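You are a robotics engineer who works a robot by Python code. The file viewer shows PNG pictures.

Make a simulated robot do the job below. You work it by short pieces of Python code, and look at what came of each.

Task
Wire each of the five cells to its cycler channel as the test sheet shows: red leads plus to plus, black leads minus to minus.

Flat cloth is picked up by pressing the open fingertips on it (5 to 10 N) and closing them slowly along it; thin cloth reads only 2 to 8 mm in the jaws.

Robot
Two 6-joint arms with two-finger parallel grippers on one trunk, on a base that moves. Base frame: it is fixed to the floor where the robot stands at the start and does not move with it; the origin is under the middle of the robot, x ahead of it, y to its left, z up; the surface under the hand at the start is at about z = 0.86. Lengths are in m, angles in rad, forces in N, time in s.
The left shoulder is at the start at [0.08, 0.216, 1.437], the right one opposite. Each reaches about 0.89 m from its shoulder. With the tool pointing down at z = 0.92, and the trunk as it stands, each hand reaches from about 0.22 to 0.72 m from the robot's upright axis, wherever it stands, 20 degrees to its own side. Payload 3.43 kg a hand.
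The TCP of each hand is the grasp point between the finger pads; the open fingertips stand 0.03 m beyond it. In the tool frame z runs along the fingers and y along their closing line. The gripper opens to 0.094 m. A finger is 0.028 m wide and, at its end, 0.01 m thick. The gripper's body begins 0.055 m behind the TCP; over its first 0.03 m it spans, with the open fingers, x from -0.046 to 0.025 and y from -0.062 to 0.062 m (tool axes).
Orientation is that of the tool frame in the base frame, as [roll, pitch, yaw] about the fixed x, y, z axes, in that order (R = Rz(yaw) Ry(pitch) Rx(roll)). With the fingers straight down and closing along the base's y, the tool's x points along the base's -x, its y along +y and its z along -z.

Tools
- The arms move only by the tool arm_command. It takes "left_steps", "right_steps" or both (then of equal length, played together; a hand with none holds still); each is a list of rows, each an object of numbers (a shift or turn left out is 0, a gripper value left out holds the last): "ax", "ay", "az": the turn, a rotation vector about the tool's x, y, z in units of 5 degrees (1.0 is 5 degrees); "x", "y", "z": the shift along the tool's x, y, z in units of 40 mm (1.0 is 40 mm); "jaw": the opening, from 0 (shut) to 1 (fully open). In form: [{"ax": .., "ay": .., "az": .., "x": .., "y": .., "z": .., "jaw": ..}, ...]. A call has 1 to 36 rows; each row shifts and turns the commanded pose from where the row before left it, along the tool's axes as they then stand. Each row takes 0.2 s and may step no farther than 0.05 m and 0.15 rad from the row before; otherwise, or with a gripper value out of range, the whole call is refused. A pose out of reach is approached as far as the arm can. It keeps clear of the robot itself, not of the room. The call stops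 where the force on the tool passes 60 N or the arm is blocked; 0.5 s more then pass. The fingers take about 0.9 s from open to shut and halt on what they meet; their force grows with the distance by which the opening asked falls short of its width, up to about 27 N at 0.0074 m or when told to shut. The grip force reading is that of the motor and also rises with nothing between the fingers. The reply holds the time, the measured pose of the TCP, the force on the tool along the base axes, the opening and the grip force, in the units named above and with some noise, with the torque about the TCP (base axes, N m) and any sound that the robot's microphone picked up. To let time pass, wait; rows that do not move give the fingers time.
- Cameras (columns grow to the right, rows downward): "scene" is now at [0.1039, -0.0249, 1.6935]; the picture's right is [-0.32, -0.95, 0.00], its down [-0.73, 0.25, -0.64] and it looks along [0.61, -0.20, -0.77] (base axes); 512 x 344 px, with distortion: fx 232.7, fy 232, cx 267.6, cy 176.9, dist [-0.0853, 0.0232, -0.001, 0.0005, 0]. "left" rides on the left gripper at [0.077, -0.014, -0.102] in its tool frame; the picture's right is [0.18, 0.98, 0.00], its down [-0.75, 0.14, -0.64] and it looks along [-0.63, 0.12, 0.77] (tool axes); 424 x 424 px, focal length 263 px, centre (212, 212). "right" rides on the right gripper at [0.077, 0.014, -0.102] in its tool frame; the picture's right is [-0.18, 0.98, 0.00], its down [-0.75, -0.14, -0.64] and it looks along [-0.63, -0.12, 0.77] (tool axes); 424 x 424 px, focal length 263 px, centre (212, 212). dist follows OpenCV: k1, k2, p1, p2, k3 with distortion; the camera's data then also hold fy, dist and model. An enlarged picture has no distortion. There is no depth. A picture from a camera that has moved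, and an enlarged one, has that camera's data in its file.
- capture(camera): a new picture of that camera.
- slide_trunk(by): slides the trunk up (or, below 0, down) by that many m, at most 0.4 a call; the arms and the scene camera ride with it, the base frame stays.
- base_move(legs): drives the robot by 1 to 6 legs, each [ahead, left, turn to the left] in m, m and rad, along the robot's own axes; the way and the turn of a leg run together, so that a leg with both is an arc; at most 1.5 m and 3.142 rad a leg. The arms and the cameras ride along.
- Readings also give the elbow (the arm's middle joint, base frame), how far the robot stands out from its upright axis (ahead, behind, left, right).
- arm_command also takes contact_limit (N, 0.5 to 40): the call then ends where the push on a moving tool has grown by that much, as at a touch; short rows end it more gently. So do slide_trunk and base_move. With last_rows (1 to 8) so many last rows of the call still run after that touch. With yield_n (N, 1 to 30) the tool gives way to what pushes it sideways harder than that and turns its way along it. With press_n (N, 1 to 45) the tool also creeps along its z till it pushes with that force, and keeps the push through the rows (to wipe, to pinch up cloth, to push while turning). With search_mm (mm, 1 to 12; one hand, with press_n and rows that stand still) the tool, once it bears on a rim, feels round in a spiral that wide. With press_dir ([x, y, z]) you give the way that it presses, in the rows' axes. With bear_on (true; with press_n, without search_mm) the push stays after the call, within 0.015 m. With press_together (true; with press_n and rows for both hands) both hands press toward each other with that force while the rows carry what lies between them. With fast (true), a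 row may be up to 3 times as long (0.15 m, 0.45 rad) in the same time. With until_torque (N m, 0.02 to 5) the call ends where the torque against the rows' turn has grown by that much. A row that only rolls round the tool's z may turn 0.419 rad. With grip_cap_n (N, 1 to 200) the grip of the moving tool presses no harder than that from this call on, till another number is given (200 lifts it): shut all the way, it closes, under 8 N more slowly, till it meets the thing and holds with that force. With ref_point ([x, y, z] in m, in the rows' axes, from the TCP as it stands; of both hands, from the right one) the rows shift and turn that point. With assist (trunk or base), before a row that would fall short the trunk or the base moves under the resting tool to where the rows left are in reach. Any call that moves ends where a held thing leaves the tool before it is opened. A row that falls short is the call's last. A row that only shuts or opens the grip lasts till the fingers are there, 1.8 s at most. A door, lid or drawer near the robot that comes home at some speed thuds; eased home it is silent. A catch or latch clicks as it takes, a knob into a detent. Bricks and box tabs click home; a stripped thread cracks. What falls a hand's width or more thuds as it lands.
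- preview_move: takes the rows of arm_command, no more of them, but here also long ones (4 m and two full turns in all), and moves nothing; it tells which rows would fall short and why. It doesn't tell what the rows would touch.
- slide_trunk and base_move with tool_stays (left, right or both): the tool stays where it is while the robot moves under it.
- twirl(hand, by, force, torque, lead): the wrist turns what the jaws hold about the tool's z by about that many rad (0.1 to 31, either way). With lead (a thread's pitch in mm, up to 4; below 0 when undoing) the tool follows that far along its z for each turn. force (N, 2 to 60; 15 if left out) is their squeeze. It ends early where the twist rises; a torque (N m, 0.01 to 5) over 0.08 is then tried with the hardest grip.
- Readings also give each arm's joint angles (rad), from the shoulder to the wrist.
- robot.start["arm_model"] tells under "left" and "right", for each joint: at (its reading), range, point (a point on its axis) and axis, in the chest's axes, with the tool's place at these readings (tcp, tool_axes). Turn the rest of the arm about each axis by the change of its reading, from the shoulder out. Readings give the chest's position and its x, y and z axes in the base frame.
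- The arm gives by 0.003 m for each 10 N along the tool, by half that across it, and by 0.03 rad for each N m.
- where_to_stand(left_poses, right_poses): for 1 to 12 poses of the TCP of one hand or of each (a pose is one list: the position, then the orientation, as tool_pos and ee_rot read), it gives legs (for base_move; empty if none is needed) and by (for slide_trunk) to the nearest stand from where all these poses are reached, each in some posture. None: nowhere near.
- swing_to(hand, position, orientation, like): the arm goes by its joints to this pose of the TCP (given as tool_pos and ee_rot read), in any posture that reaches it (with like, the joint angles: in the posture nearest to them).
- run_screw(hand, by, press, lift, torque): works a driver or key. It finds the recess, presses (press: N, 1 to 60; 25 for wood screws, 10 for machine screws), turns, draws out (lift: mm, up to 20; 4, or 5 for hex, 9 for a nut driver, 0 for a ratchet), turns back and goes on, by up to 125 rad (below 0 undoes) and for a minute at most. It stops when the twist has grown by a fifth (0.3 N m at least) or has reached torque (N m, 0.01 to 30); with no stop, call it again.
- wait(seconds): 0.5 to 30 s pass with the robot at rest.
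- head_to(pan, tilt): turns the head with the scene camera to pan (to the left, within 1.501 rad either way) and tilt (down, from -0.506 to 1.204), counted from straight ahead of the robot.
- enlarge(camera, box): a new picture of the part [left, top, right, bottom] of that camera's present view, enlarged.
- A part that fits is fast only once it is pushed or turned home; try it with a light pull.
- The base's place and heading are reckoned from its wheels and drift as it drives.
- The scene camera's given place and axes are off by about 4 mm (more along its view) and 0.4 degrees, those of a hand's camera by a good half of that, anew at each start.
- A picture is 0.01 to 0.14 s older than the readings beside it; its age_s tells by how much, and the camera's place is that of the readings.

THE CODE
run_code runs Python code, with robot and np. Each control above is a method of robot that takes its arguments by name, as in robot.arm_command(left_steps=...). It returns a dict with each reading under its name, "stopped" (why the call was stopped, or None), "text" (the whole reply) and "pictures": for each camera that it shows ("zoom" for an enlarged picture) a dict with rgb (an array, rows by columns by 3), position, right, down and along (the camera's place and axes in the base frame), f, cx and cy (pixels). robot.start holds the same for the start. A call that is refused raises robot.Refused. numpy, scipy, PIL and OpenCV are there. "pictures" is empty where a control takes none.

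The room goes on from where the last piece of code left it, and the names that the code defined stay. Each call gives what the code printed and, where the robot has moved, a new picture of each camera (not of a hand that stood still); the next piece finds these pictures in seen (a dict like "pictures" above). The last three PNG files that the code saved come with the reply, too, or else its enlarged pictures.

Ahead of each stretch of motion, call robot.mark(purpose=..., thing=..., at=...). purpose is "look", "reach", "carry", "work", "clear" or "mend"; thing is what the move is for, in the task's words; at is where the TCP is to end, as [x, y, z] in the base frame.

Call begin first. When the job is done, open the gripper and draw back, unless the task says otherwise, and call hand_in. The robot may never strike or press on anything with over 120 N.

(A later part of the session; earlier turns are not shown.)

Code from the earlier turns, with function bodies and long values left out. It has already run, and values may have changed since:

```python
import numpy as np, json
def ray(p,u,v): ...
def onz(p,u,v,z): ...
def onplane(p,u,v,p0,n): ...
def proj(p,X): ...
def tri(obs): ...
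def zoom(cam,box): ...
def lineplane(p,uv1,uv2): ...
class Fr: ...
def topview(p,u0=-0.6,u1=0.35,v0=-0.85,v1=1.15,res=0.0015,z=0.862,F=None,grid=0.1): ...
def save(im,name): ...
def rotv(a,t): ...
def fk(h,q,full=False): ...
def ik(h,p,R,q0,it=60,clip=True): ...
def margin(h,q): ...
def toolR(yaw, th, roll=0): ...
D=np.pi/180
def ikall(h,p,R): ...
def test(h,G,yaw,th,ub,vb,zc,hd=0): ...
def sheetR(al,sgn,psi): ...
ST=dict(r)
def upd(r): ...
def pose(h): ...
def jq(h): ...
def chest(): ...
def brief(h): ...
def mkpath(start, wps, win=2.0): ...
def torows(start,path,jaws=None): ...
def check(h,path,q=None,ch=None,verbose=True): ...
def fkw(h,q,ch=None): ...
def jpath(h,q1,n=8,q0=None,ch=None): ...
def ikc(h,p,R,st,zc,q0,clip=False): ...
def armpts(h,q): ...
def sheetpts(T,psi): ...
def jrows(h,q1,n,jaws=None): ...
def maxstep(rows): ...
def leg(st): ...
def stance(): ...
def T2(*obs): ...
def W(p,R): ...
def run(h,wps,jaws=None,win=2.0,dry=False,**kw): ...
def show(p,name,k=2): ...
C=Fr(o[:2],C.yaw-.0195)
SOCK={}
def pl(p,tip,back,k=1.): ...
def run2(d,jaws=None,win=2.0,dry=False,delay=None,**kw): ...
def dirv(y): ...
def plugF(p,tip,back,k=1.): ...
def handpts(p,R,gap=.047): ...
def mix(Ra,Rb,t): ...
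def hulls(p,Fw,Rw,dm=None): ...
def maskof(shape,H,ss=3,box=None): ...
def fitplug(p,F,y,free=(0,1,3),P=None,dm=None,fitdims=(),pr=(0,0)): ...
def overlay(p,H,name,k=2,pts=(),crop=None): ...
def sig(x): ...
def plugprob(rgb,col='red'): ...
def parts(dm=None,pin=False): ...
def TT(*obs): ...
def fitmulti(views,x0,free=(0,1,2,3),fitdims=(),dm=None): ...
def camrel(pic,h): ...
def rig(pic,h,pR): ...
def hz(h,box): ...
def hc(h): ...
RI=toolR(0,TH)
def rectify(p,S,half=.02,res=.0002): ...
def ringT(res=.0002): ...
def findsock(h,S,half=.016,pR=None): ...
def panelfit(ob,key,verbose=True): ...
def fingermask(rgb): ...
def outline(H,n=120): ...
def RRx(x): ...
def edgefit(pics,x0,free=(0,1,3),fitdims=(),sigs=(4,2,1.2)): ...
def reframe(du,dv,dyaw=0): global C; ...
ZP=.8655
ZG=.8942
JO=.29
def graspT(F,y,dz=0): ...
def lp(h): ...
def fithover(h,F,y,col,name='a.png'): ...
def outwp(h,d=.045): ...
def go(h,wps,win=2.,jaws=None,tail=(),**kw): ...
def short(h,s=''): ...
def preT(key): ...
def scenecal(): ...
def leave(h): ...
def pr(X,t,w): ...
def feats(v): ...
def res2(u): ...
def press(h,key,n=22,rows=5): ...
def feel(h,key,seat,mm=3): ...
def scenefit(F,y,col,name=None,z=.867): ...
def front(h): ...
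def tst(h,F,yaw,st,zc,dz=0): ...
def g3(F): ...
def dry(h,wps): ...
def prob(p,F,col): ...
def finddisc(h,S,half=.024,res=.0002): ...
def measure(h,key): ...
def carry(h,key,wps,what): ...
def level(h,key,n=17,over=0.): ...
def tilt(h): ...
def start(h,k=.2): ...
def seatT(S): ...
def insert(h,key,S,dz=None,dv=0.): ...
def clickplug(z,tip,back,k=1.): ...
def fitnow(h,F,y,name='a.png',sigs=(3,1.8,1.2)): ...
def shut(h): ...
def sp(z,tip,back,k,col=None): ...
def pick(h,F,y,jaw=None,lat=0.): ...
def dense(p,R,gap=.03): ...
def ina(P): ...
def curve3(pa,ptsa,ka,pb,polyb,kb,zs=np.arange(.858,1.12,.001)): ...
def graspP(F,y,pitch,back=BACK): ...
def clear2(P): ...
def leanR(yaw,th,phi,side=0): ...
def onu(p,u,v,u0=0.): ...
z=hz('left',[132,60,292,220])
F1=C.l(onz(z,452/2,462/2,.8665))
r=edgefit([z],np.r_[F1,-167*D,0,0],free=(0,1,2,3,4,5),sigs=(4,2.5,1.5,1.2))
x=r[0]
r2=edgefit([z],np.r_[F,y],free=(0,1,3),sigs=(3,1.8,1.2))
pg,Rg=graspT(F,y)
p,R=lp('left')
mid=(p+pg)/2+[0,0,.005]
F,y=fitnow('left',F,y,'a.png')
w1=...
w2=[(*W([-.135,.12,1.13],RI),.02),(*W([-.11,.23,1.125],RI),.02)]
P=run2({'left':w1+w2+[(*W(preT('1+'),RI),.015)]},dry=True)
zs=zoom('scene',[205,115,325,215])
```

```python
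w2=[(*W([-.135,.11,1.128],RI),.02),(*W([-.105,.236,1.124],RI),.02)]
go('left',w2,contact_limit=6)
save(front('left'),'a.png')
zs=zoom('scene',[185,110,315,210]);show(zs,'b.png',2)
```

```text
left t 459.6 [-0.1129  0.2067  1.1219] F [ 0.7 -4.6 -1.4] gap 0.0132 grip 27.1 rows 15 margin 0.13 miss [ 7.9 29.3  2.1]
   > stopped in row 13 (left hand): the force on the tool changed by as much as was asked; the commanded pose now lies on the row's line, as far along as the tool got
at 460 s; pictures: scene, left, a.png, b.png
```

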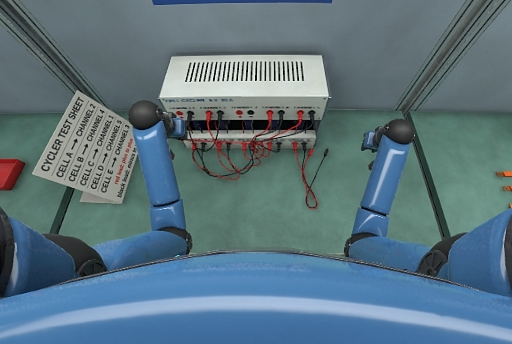

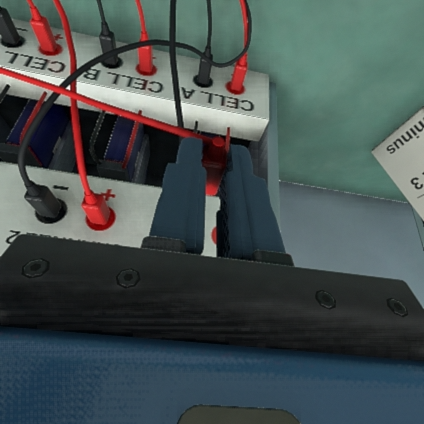

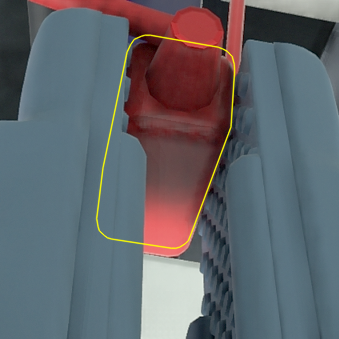

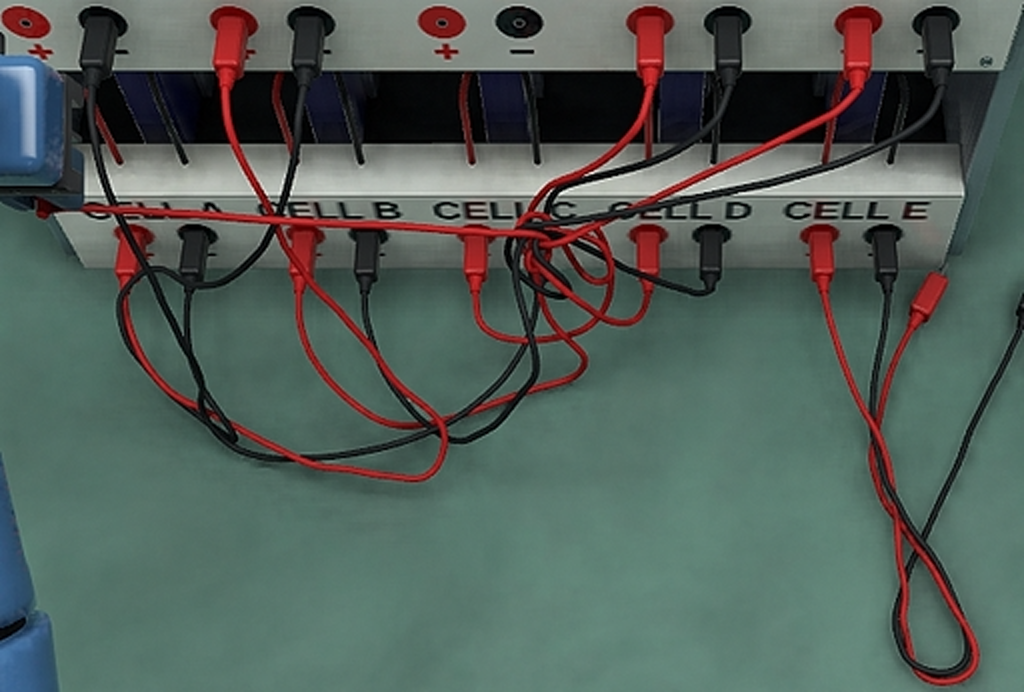

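```python
zk=zoom('scene',[238,122,278,152]);zk['rgb']=(255*(zk['rgb']/255.)**.75).astype(np.uint8);show(zk,'a.png',2)
cr=hc('right');show(cr,'b.png',2)
print(ST['text'])
```

```text
time_s: 459.6
left_tool_pos: [0.7923, -0.0037, 1.1219]
left_ee_rot: [-3.125, 0.418, 2.962]
left_force: [-0.1, -4.7, -1.4]
left_wrist_torque: [-0.14, 0.03, -0.02]
left_finger_gap: 0.0132
left_gripper_force: 27.1
left_joint angles: [0.178, 0.199, 0.0, 2.012, 0.091, -1.801, -0.143]
left_elbow: [0.4351, 0.0161, 1.1498]
right_tool_pos: [0.6684, -0.6388, 1.0605]
right_ee_rot: [3.138, 0.417, 2.746]
right_force: [-0.2, 0.5, -0.6]
right_wrist_torque: [0.02, 0.0, -0.01]
right_finger_gap: 0.0269
right_gripper_force: 0.1
right_joint angles: [0.347, 0.154, 0.0, 1.862, 0.056, -1.602, -0.117]
right_elbow: [0.3289, -0.4565, 1.1456]
left joints allow a turn about the tool's z of: [2.793, -3.142]
trunk travel left (down, up): [-0.829, 0.011]
robot x, y, heading: [0.2093, -0.1822, -0.178]
stands out: [0.567, 0.406, 0.378, 0.415]
chest position: [0.2087, -0.1838, 1.4968]
chest axes: [[0.984, -0.178, -0.0003], [0.178, 0.984, 0.0006], [0.0002, -0.0006, 1.0]]
head pan, tilt: [-0.002, 1.121]
stopped in row 13 (left hand): the force on the tool changed by as much as was asked; the commanded pose now lies on the row's line, as far along as the tool got
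at 460 s; pictures: a.png, b.png
```

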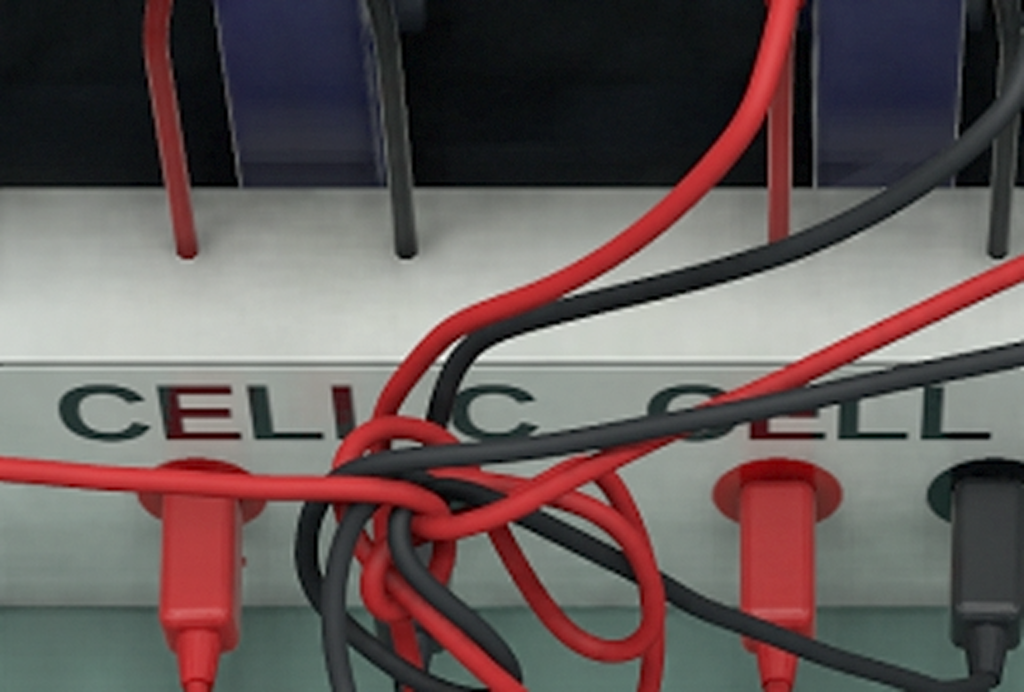

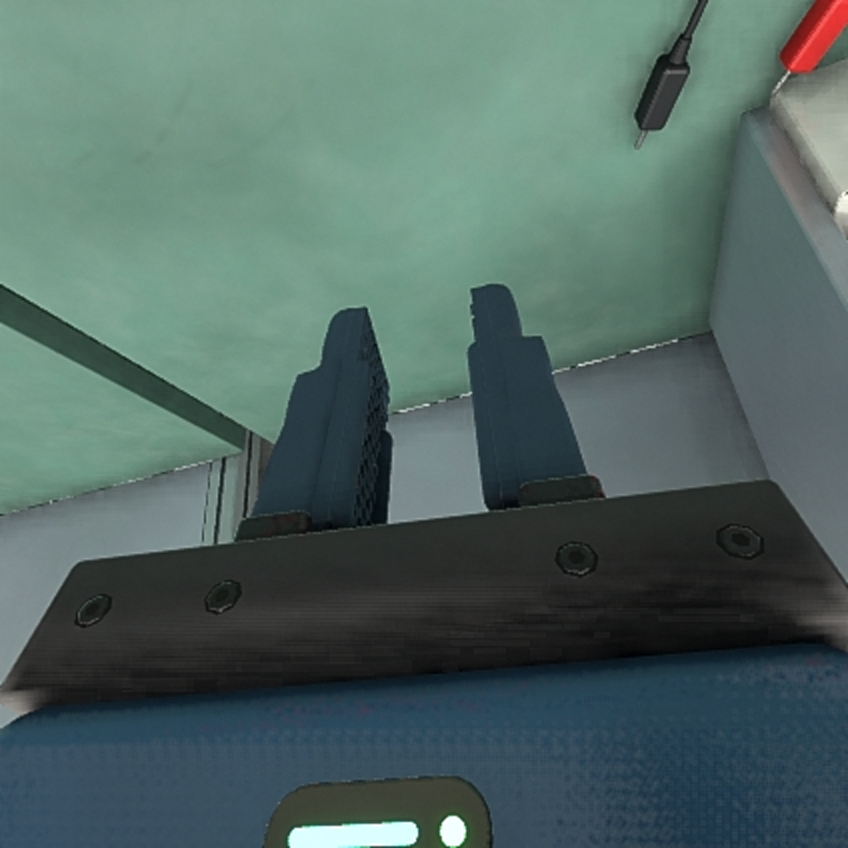

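```python
go('left',[(*W([-.10,.252,1.122],RI),.008)],contact_limit=4)
save(front('left'),'a.png')
zs=zoom('scene',[185,110,315,210]);show(zs,'b.png',2)
```

```text
left t 461.4 [-0.1089  0.2217  1.121 ] F [ 0.6 -6.4 -2.3] gap 0.0132 grip 26.6 rows 8 margin 0.21 miss [ 8.9 30.3  1. ]
   > stopped in row 5 (left hand): the force on the tool changed by as much as was asked; the commanded pose now lies on the row's line, as far along as the tool got
at 462 s; pictures: scene, left, a.png, b.png
```

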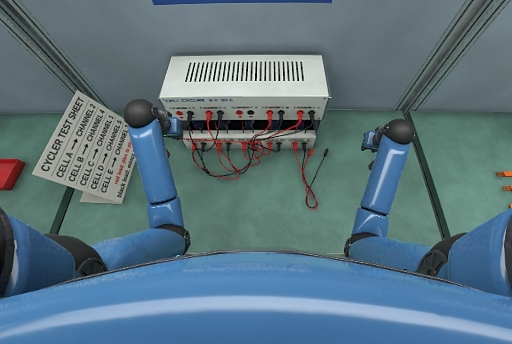

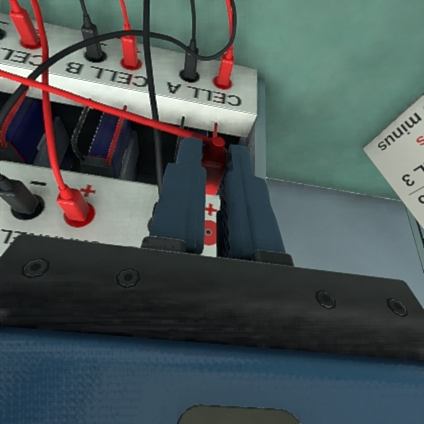

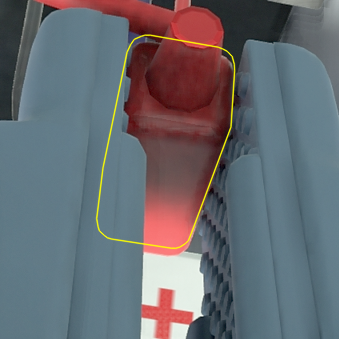

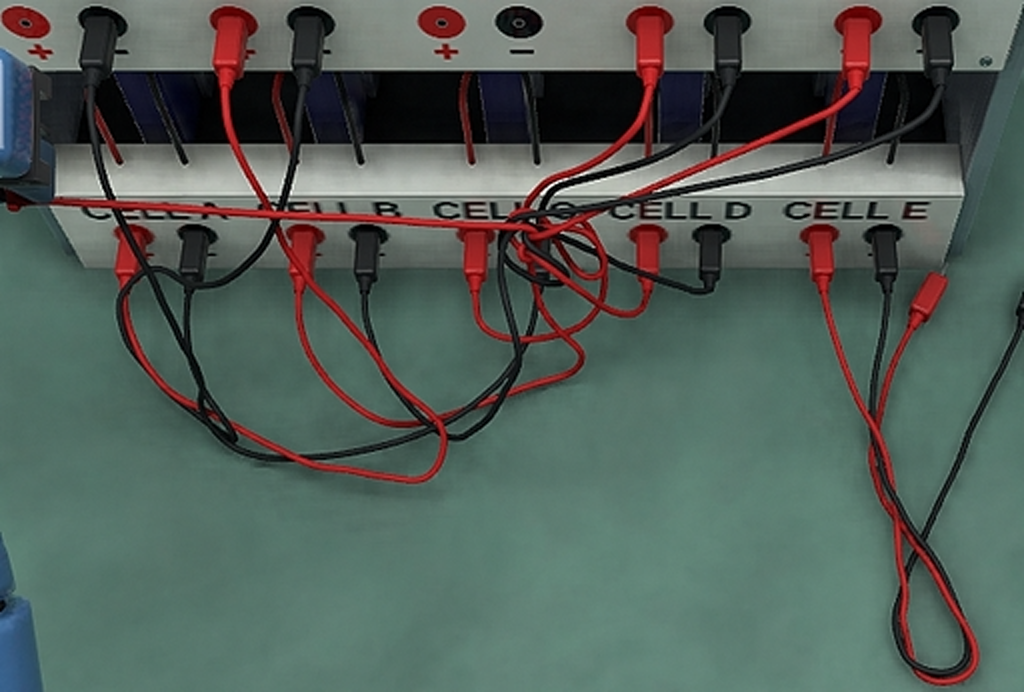

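```python
for s in(.5,2.5):
    upd(robot.wait(seconds=s));short('left')
zk=zoom('scene',[238,126,278,156]);zk['rgb']=(255*(zk['rgb']/255.)**.75).astype(np.uint8);show(zk,'a.png',2)
z5=zoom('scene',[285,102,325,129]);show(z5,'b.png',2)
```

```text
left t 462.2 [-0.1073  0.2208  1.1225] F [ 0.  -6.2 -1.5] gap 0.0132 grip 27.0 
left t 464.7 [-0.1072  0.2208  1.1225] F [ 1.1 -5.3 -1.7] gap 0.0132 grip 27.1
at 465 s; pictures: scene, a.png, b.png
```

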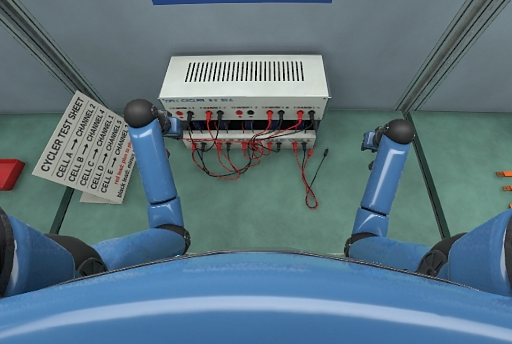

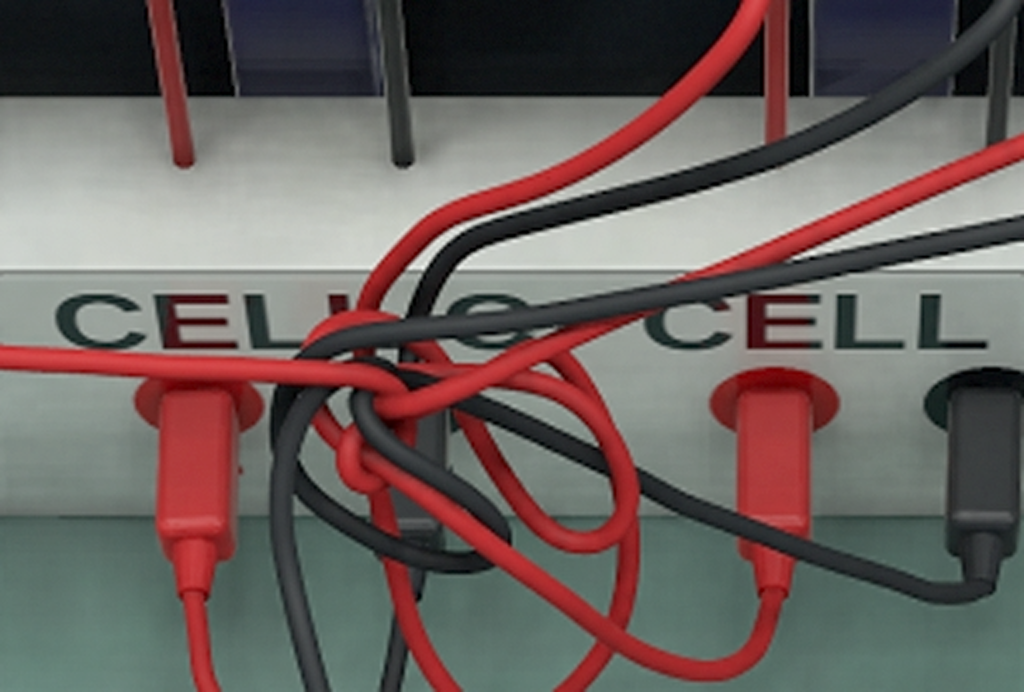

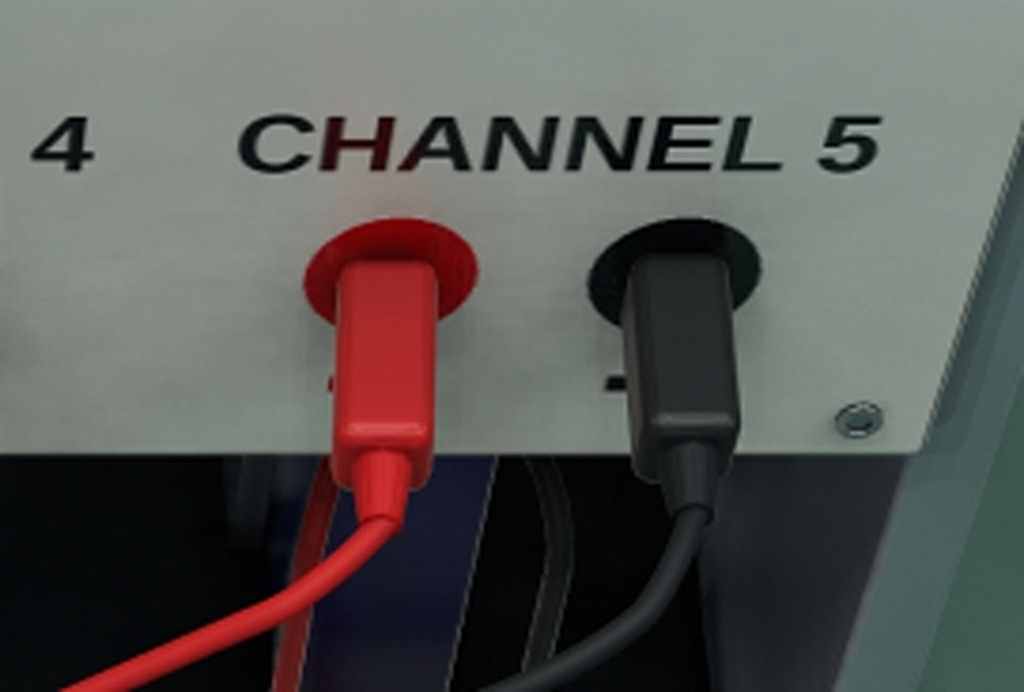

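```python
go('left',[(*W([-.078,.254,1.123],RI),.005)],contact_limit=5)
upd(robot.wait(seconds=1.0));short('left')
save(front('left'),'a.png')
zs=zoom('scene',[185,105,325,205]);show(zs,'b.png',2)
```

```text
left t 466.7 [-0.0926  0.2347  1.1215] F [ 0.4 -7.9 -2.5] gap 0.0132 grip 26.9 rows 11 margin 0.21 miss [14.6 19.3  1.5]
   > stopped in row 7 (left hand): the force on the tool changed by as much as was asked; the commanded pose now lies on the row's line, as far along as the tool got
left t 467.7 [-0.093   0.2347  1.122 ] F [ 1.  -9.4 -2.8] gap 0.0132 grip 26.8
at 468 s; pictures: scene, left, a.png, b.png
```

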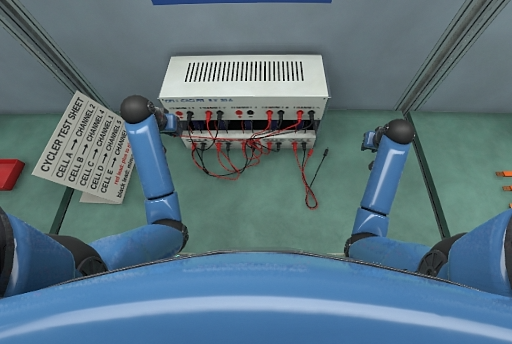

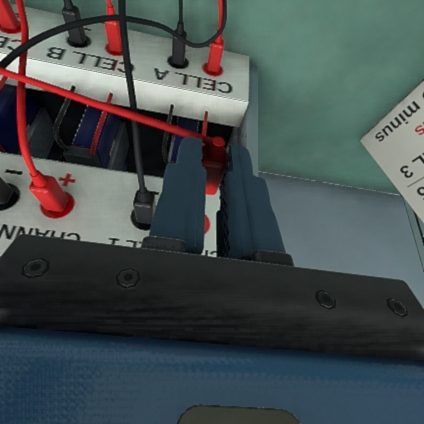

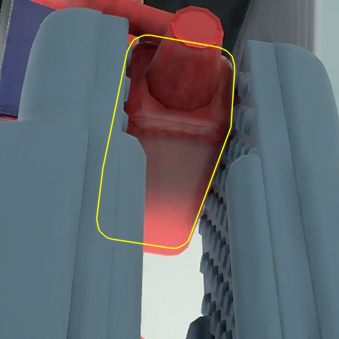

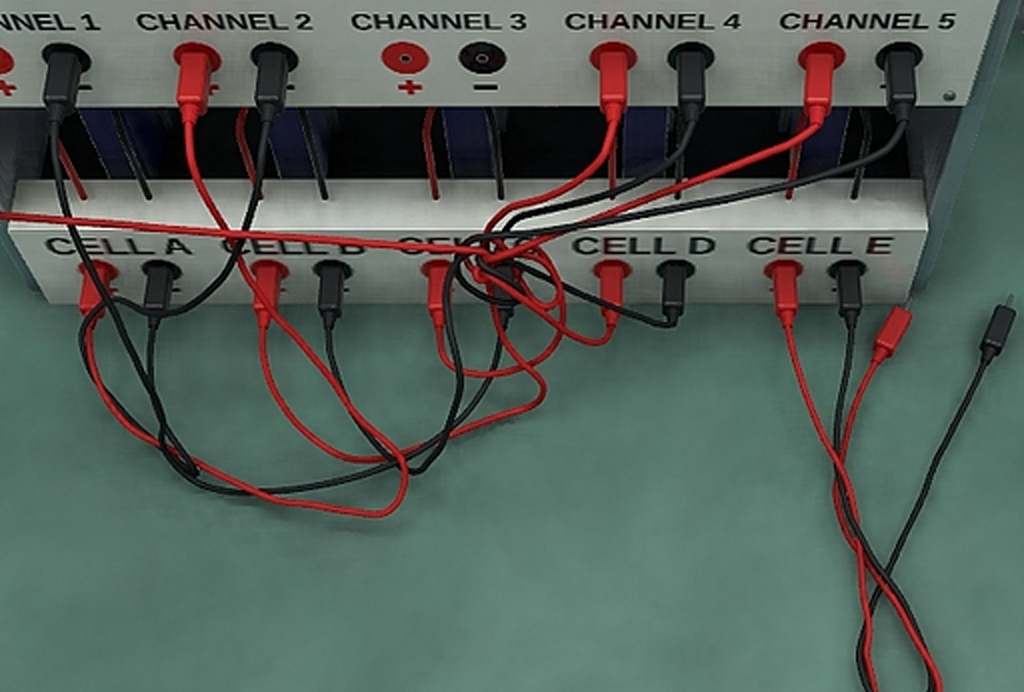

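```python
for s in(3,3):
    upd(robot.wait(seconds=s));short('left')
zk=zoom('scene',[238,126,278,156]);zk['rgb']=(255*(zk['rgb']/255.)**.75).astype(np.uint8);show(zk,'a.png',2)
z5=zoom('scene',[285,102,325,129]);show(z5,'b.png',2)
zd=zoom('scene',[258,135,298,162]);show(zd,'c.png',2)
```

```text
left t 470.7 [-0.094   0.2339  1.1214] F [ 0.7 -8.6 -3.6] gap 0.0132 grip 27.0 
left t 473.7 [-0.094   0.2339  1.1214] F [-0.2 -8.4 -2. ] gap 0.0132 grip 27.5
at 474 s; pictures: scene, a.png, b.png, c.png
```

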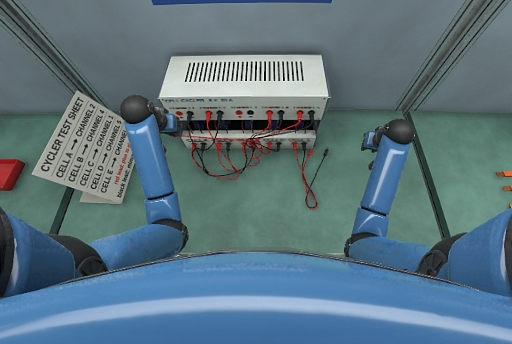

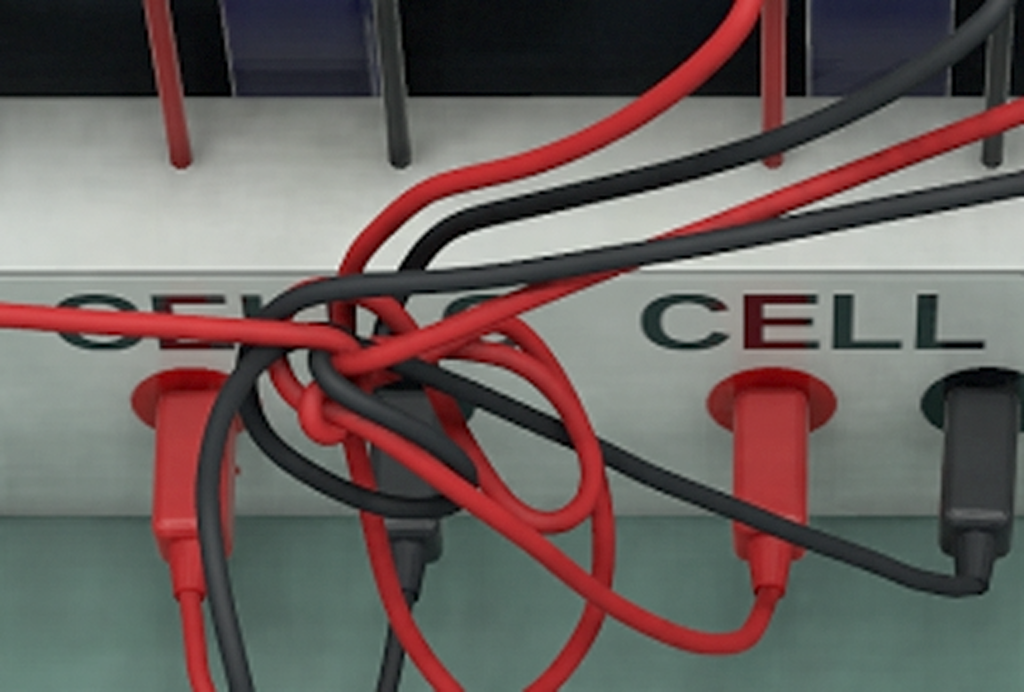

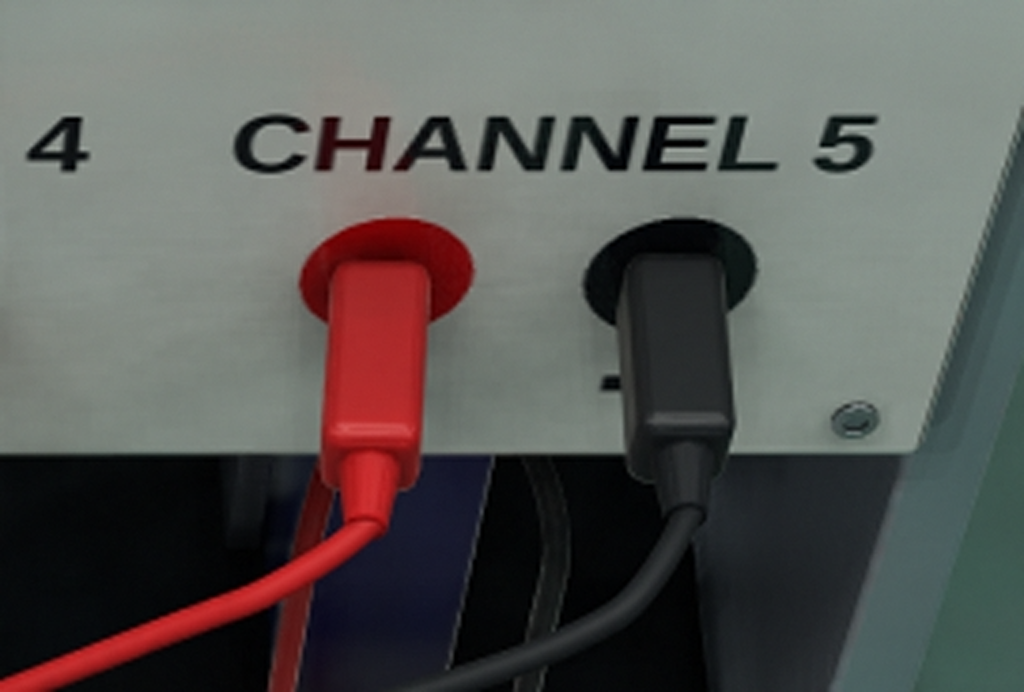

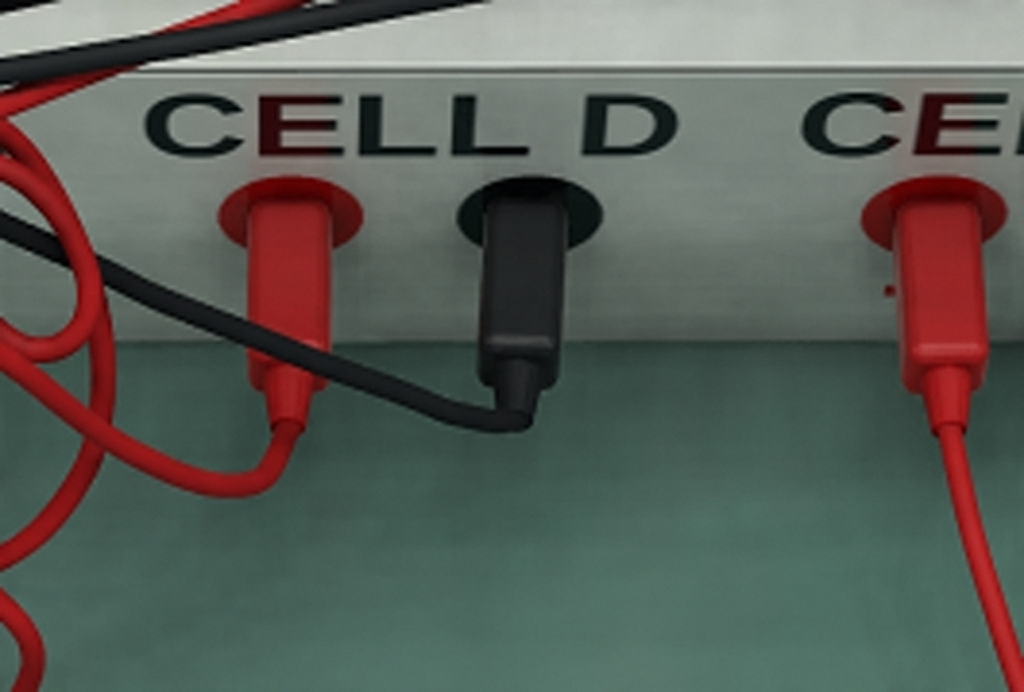

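```python
go('left',[(*W(preT('1+')+[0,-.002,0],RI),.012)],contact_limit=4)
S,ob=measure('left','1+');save(front('left'),'a.png');print(S,tilt('left'))
z=hz('left',[112,80,312,280]);show(z,'b.png',2)
```

```text
left t 475.5 [-0.0681  0.2355  1.1243] F [-1.3 -8.6 -2.7] gap 0.0132 grip 27.0 rows 5 margin 0.23 miss [ 0.6 -1.5  0.1]
{'1+': [-1.1, -1.8, 0.32], '1-': [-1.2, -2.1, 0.37], '2+': [-1.0, -1.8, 0.73]}
panel 1+ ['1+', '1-', '2+'] socket [-0.0001  0.2349  1.0961] off [-0.0001 -0.0011 -0.0019] yaw 0.0018 roll 0.0006 rms mm 0.06
[-0.0001  0.2349  1.0961] [0.0015 0.0019 0.0003]
at 475 s; pictures: scene, left, a.png, b.png
```

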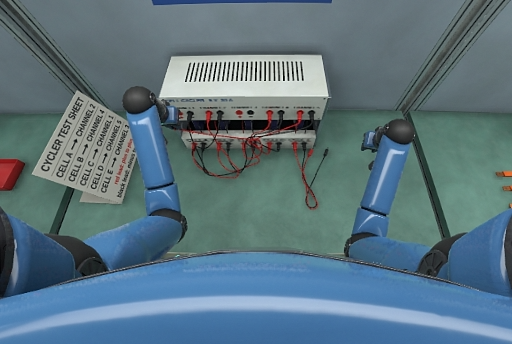

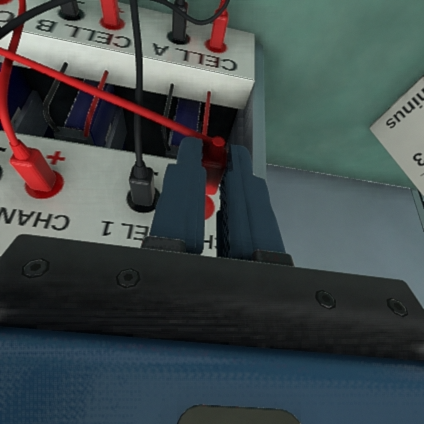

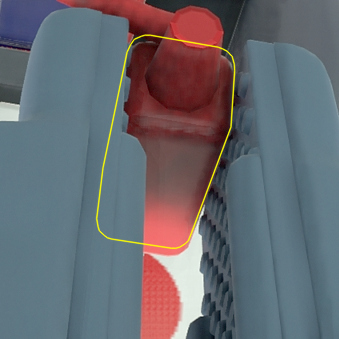

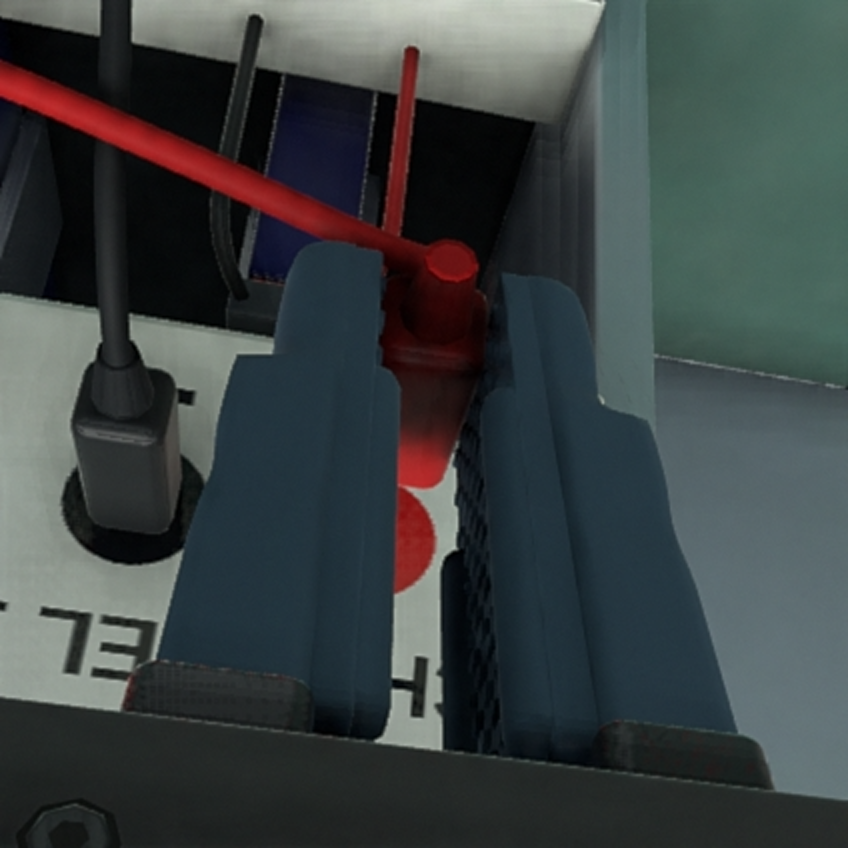

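```python
ok=insert('left','1+',S,dz=-.0002,dv=-.0002)
zs=zoom('scene',[175,100,325,205]);show(zs,'b.png',2)
```

```text
lined up, mm [-21.7   0.    0.5]
left t 478.4 [-0.0335  0.2346  1.1225] F [-4.7 -2.6  2.2] gap 0.0132 grip 26.7 vs seat mm [-1.9 -0.1  0.2] tilt [-0.006  0.022  0.002]
   > heard: snap
   > stopped in row 7 (left hand): the force on the tool changed by as much as was asked; the commanded pose now lies on the row's line, as far along as the tool got
SNAP
at 479 s; pictures: scene, left, a.png, b.png
```

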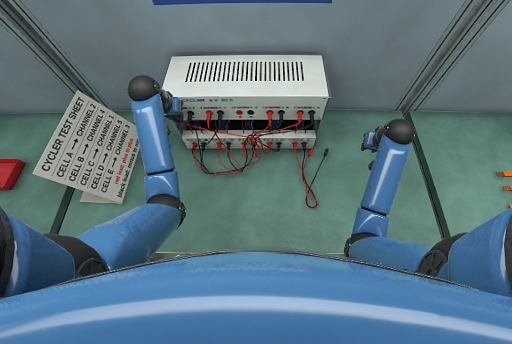

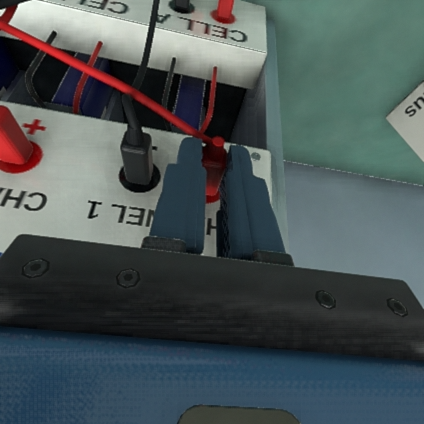

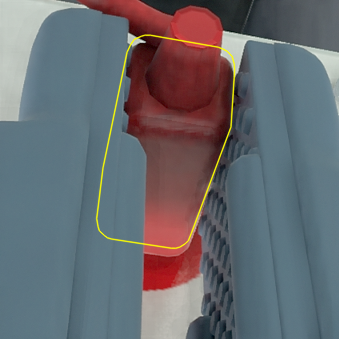

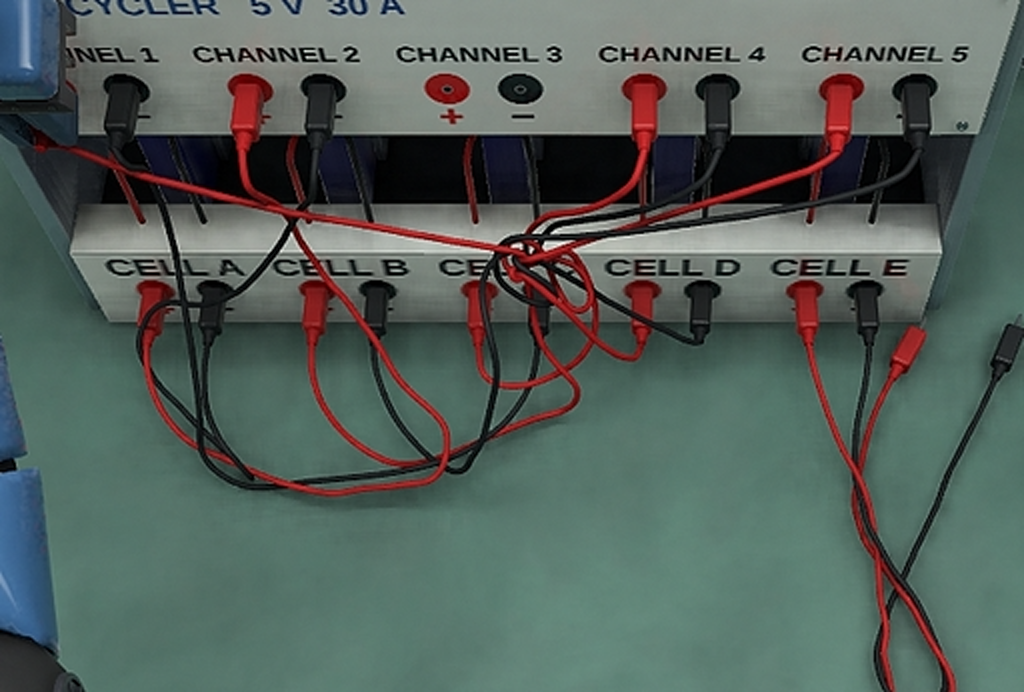

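```python
robot.mark(purpose='clear',thing='red plug in channel 1 plus',at=[float(v) for v in C.w([-.14,.36,1.17])])
leave('left')
go('left',[outwp('left',.045),(*W([-.12,.35,1.17],leanR(5,0,28)),.03)])
z1_=zoom('scene',[170,102,210,129]);show(z1_,'a.png',2)
ZK=zoom('scene',[265,140,365,215]);show(ZK,'b.png',2)
ZK2=zoom('scene',[295,165,325,212]);show(ZK2,'c.png',2)
```

```text
left t 480.8 [-0.0344  0.2352  1.1219] F [-3.7 -0.4  0.6] gap 0.0279 grip 0.1 
left t 482.9 [-0.1141  0.351   1.1708] F [-0.8  0.3 -0.1] gap 0.0282 grip 0.0 rows 9 margin 0.14 miss [-5.9 -1.  -0.8]
at 483 s; pictures: scene, left, a.png, b.png, c.png
```

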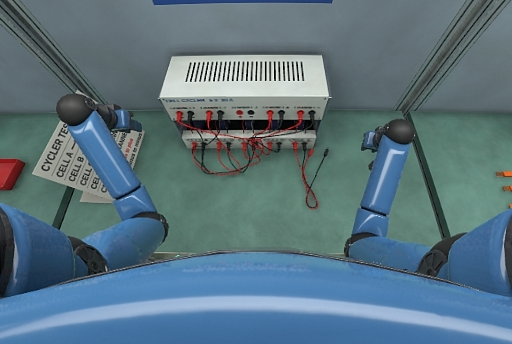

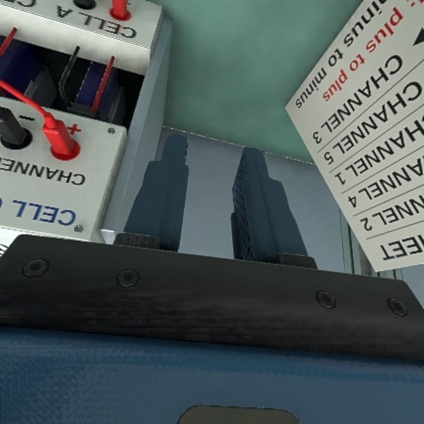

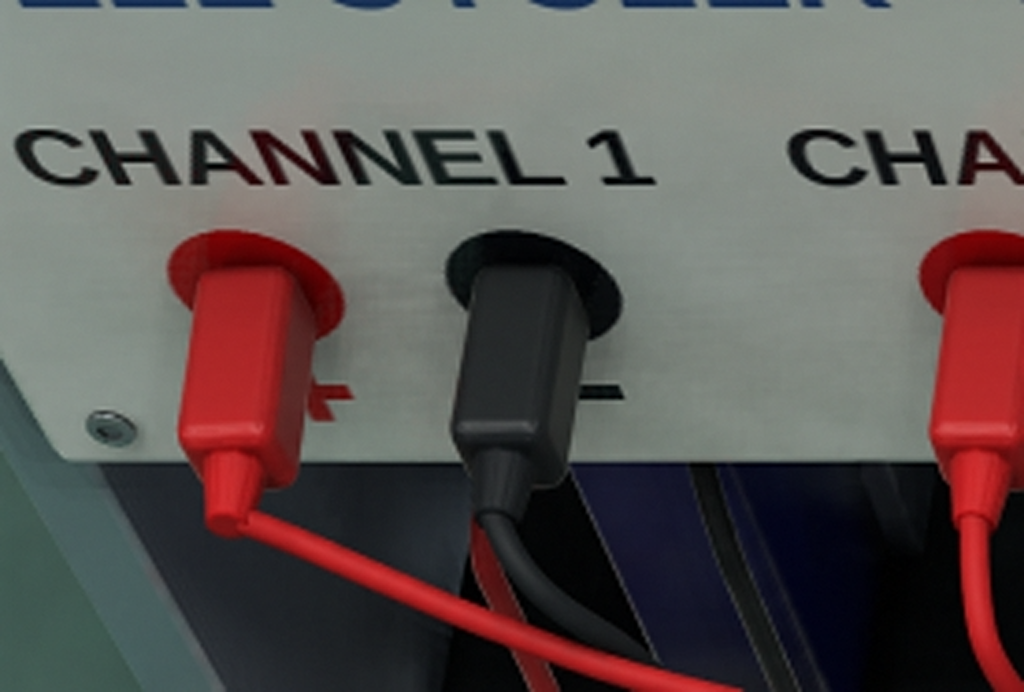

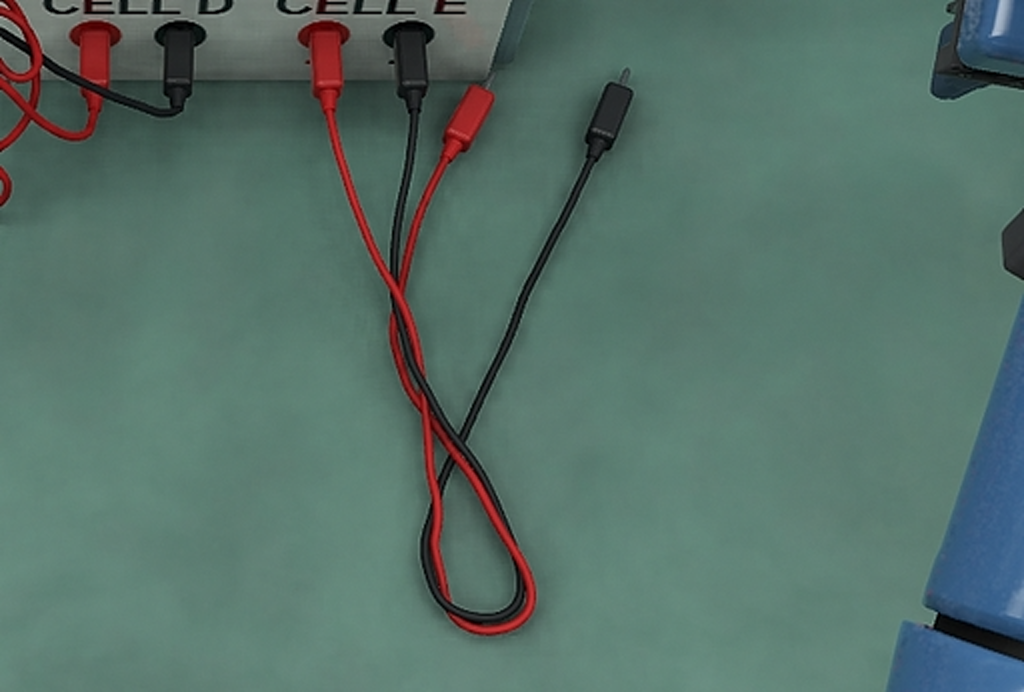

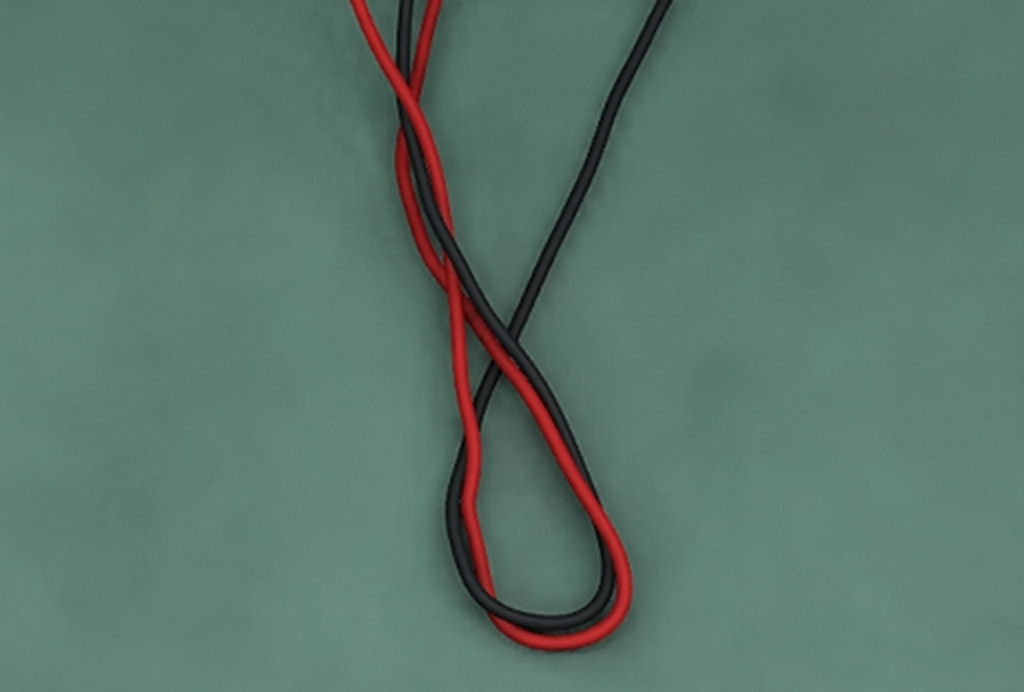

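```python
Fr,yr=sp(ZK,(490,75),(447,160),2);Fk,yk=sp(ZK,(627,68),(592,160),2);print(Fr,yr/D,Fk,yk/D)
zr_=hz('right',[304,0,424,120]);show(zr_,'a.png',2)
c=hc('right');print(proj(c,C.w(np.array([Fr,Fk]))))
```

```text
[-0.0139 -0.2759  0.8655] -27.188399048620177 [-0.0102 -0.3442  0.8655] -23.52290682165748
[[394.3219  30.0575]
 [320.5815  61.9713]]
at 483 s; pictures: a.png
```

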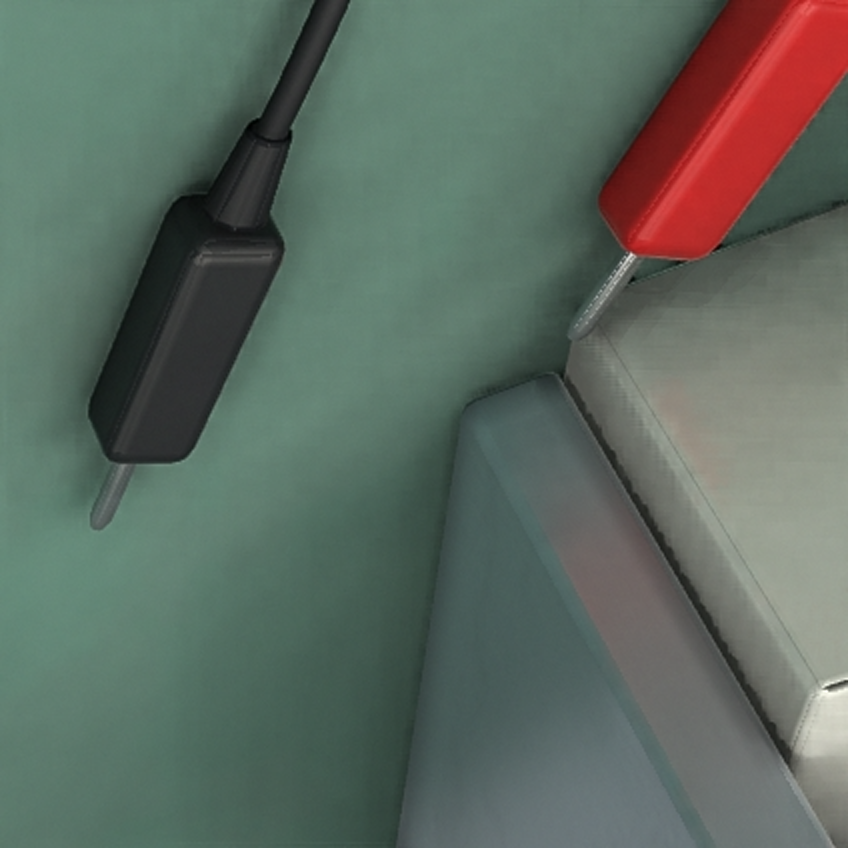

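```python
robot.mark(purpose='reach',thing='free plug of the red cell E lead',at=[float(v) for v in C.w([-.05,-.28,ZG])])
wps=[(*W([-.10,-.34,.975],leanR(-15,22,0)),.028),(*W([-.085,-.275,.932],leanR(-15,20,0)),.018)]
go('right',wps)
Hk=hc('right');show(Hk,'a.png',2)
Hk2=hz('right',[150,30,330,210]);show(Hk2,'b.png',2)
```

```text
right t 485.6 [-0.0874 -0.2754  0.9307] F [-0.   0.2  0.1] gap 0.0269 grip 0.1 rows 12 margin 0.41 miss [2.4 0.4 1.3]
at 486 s; pictures: scene, right, a.png, b.png
```

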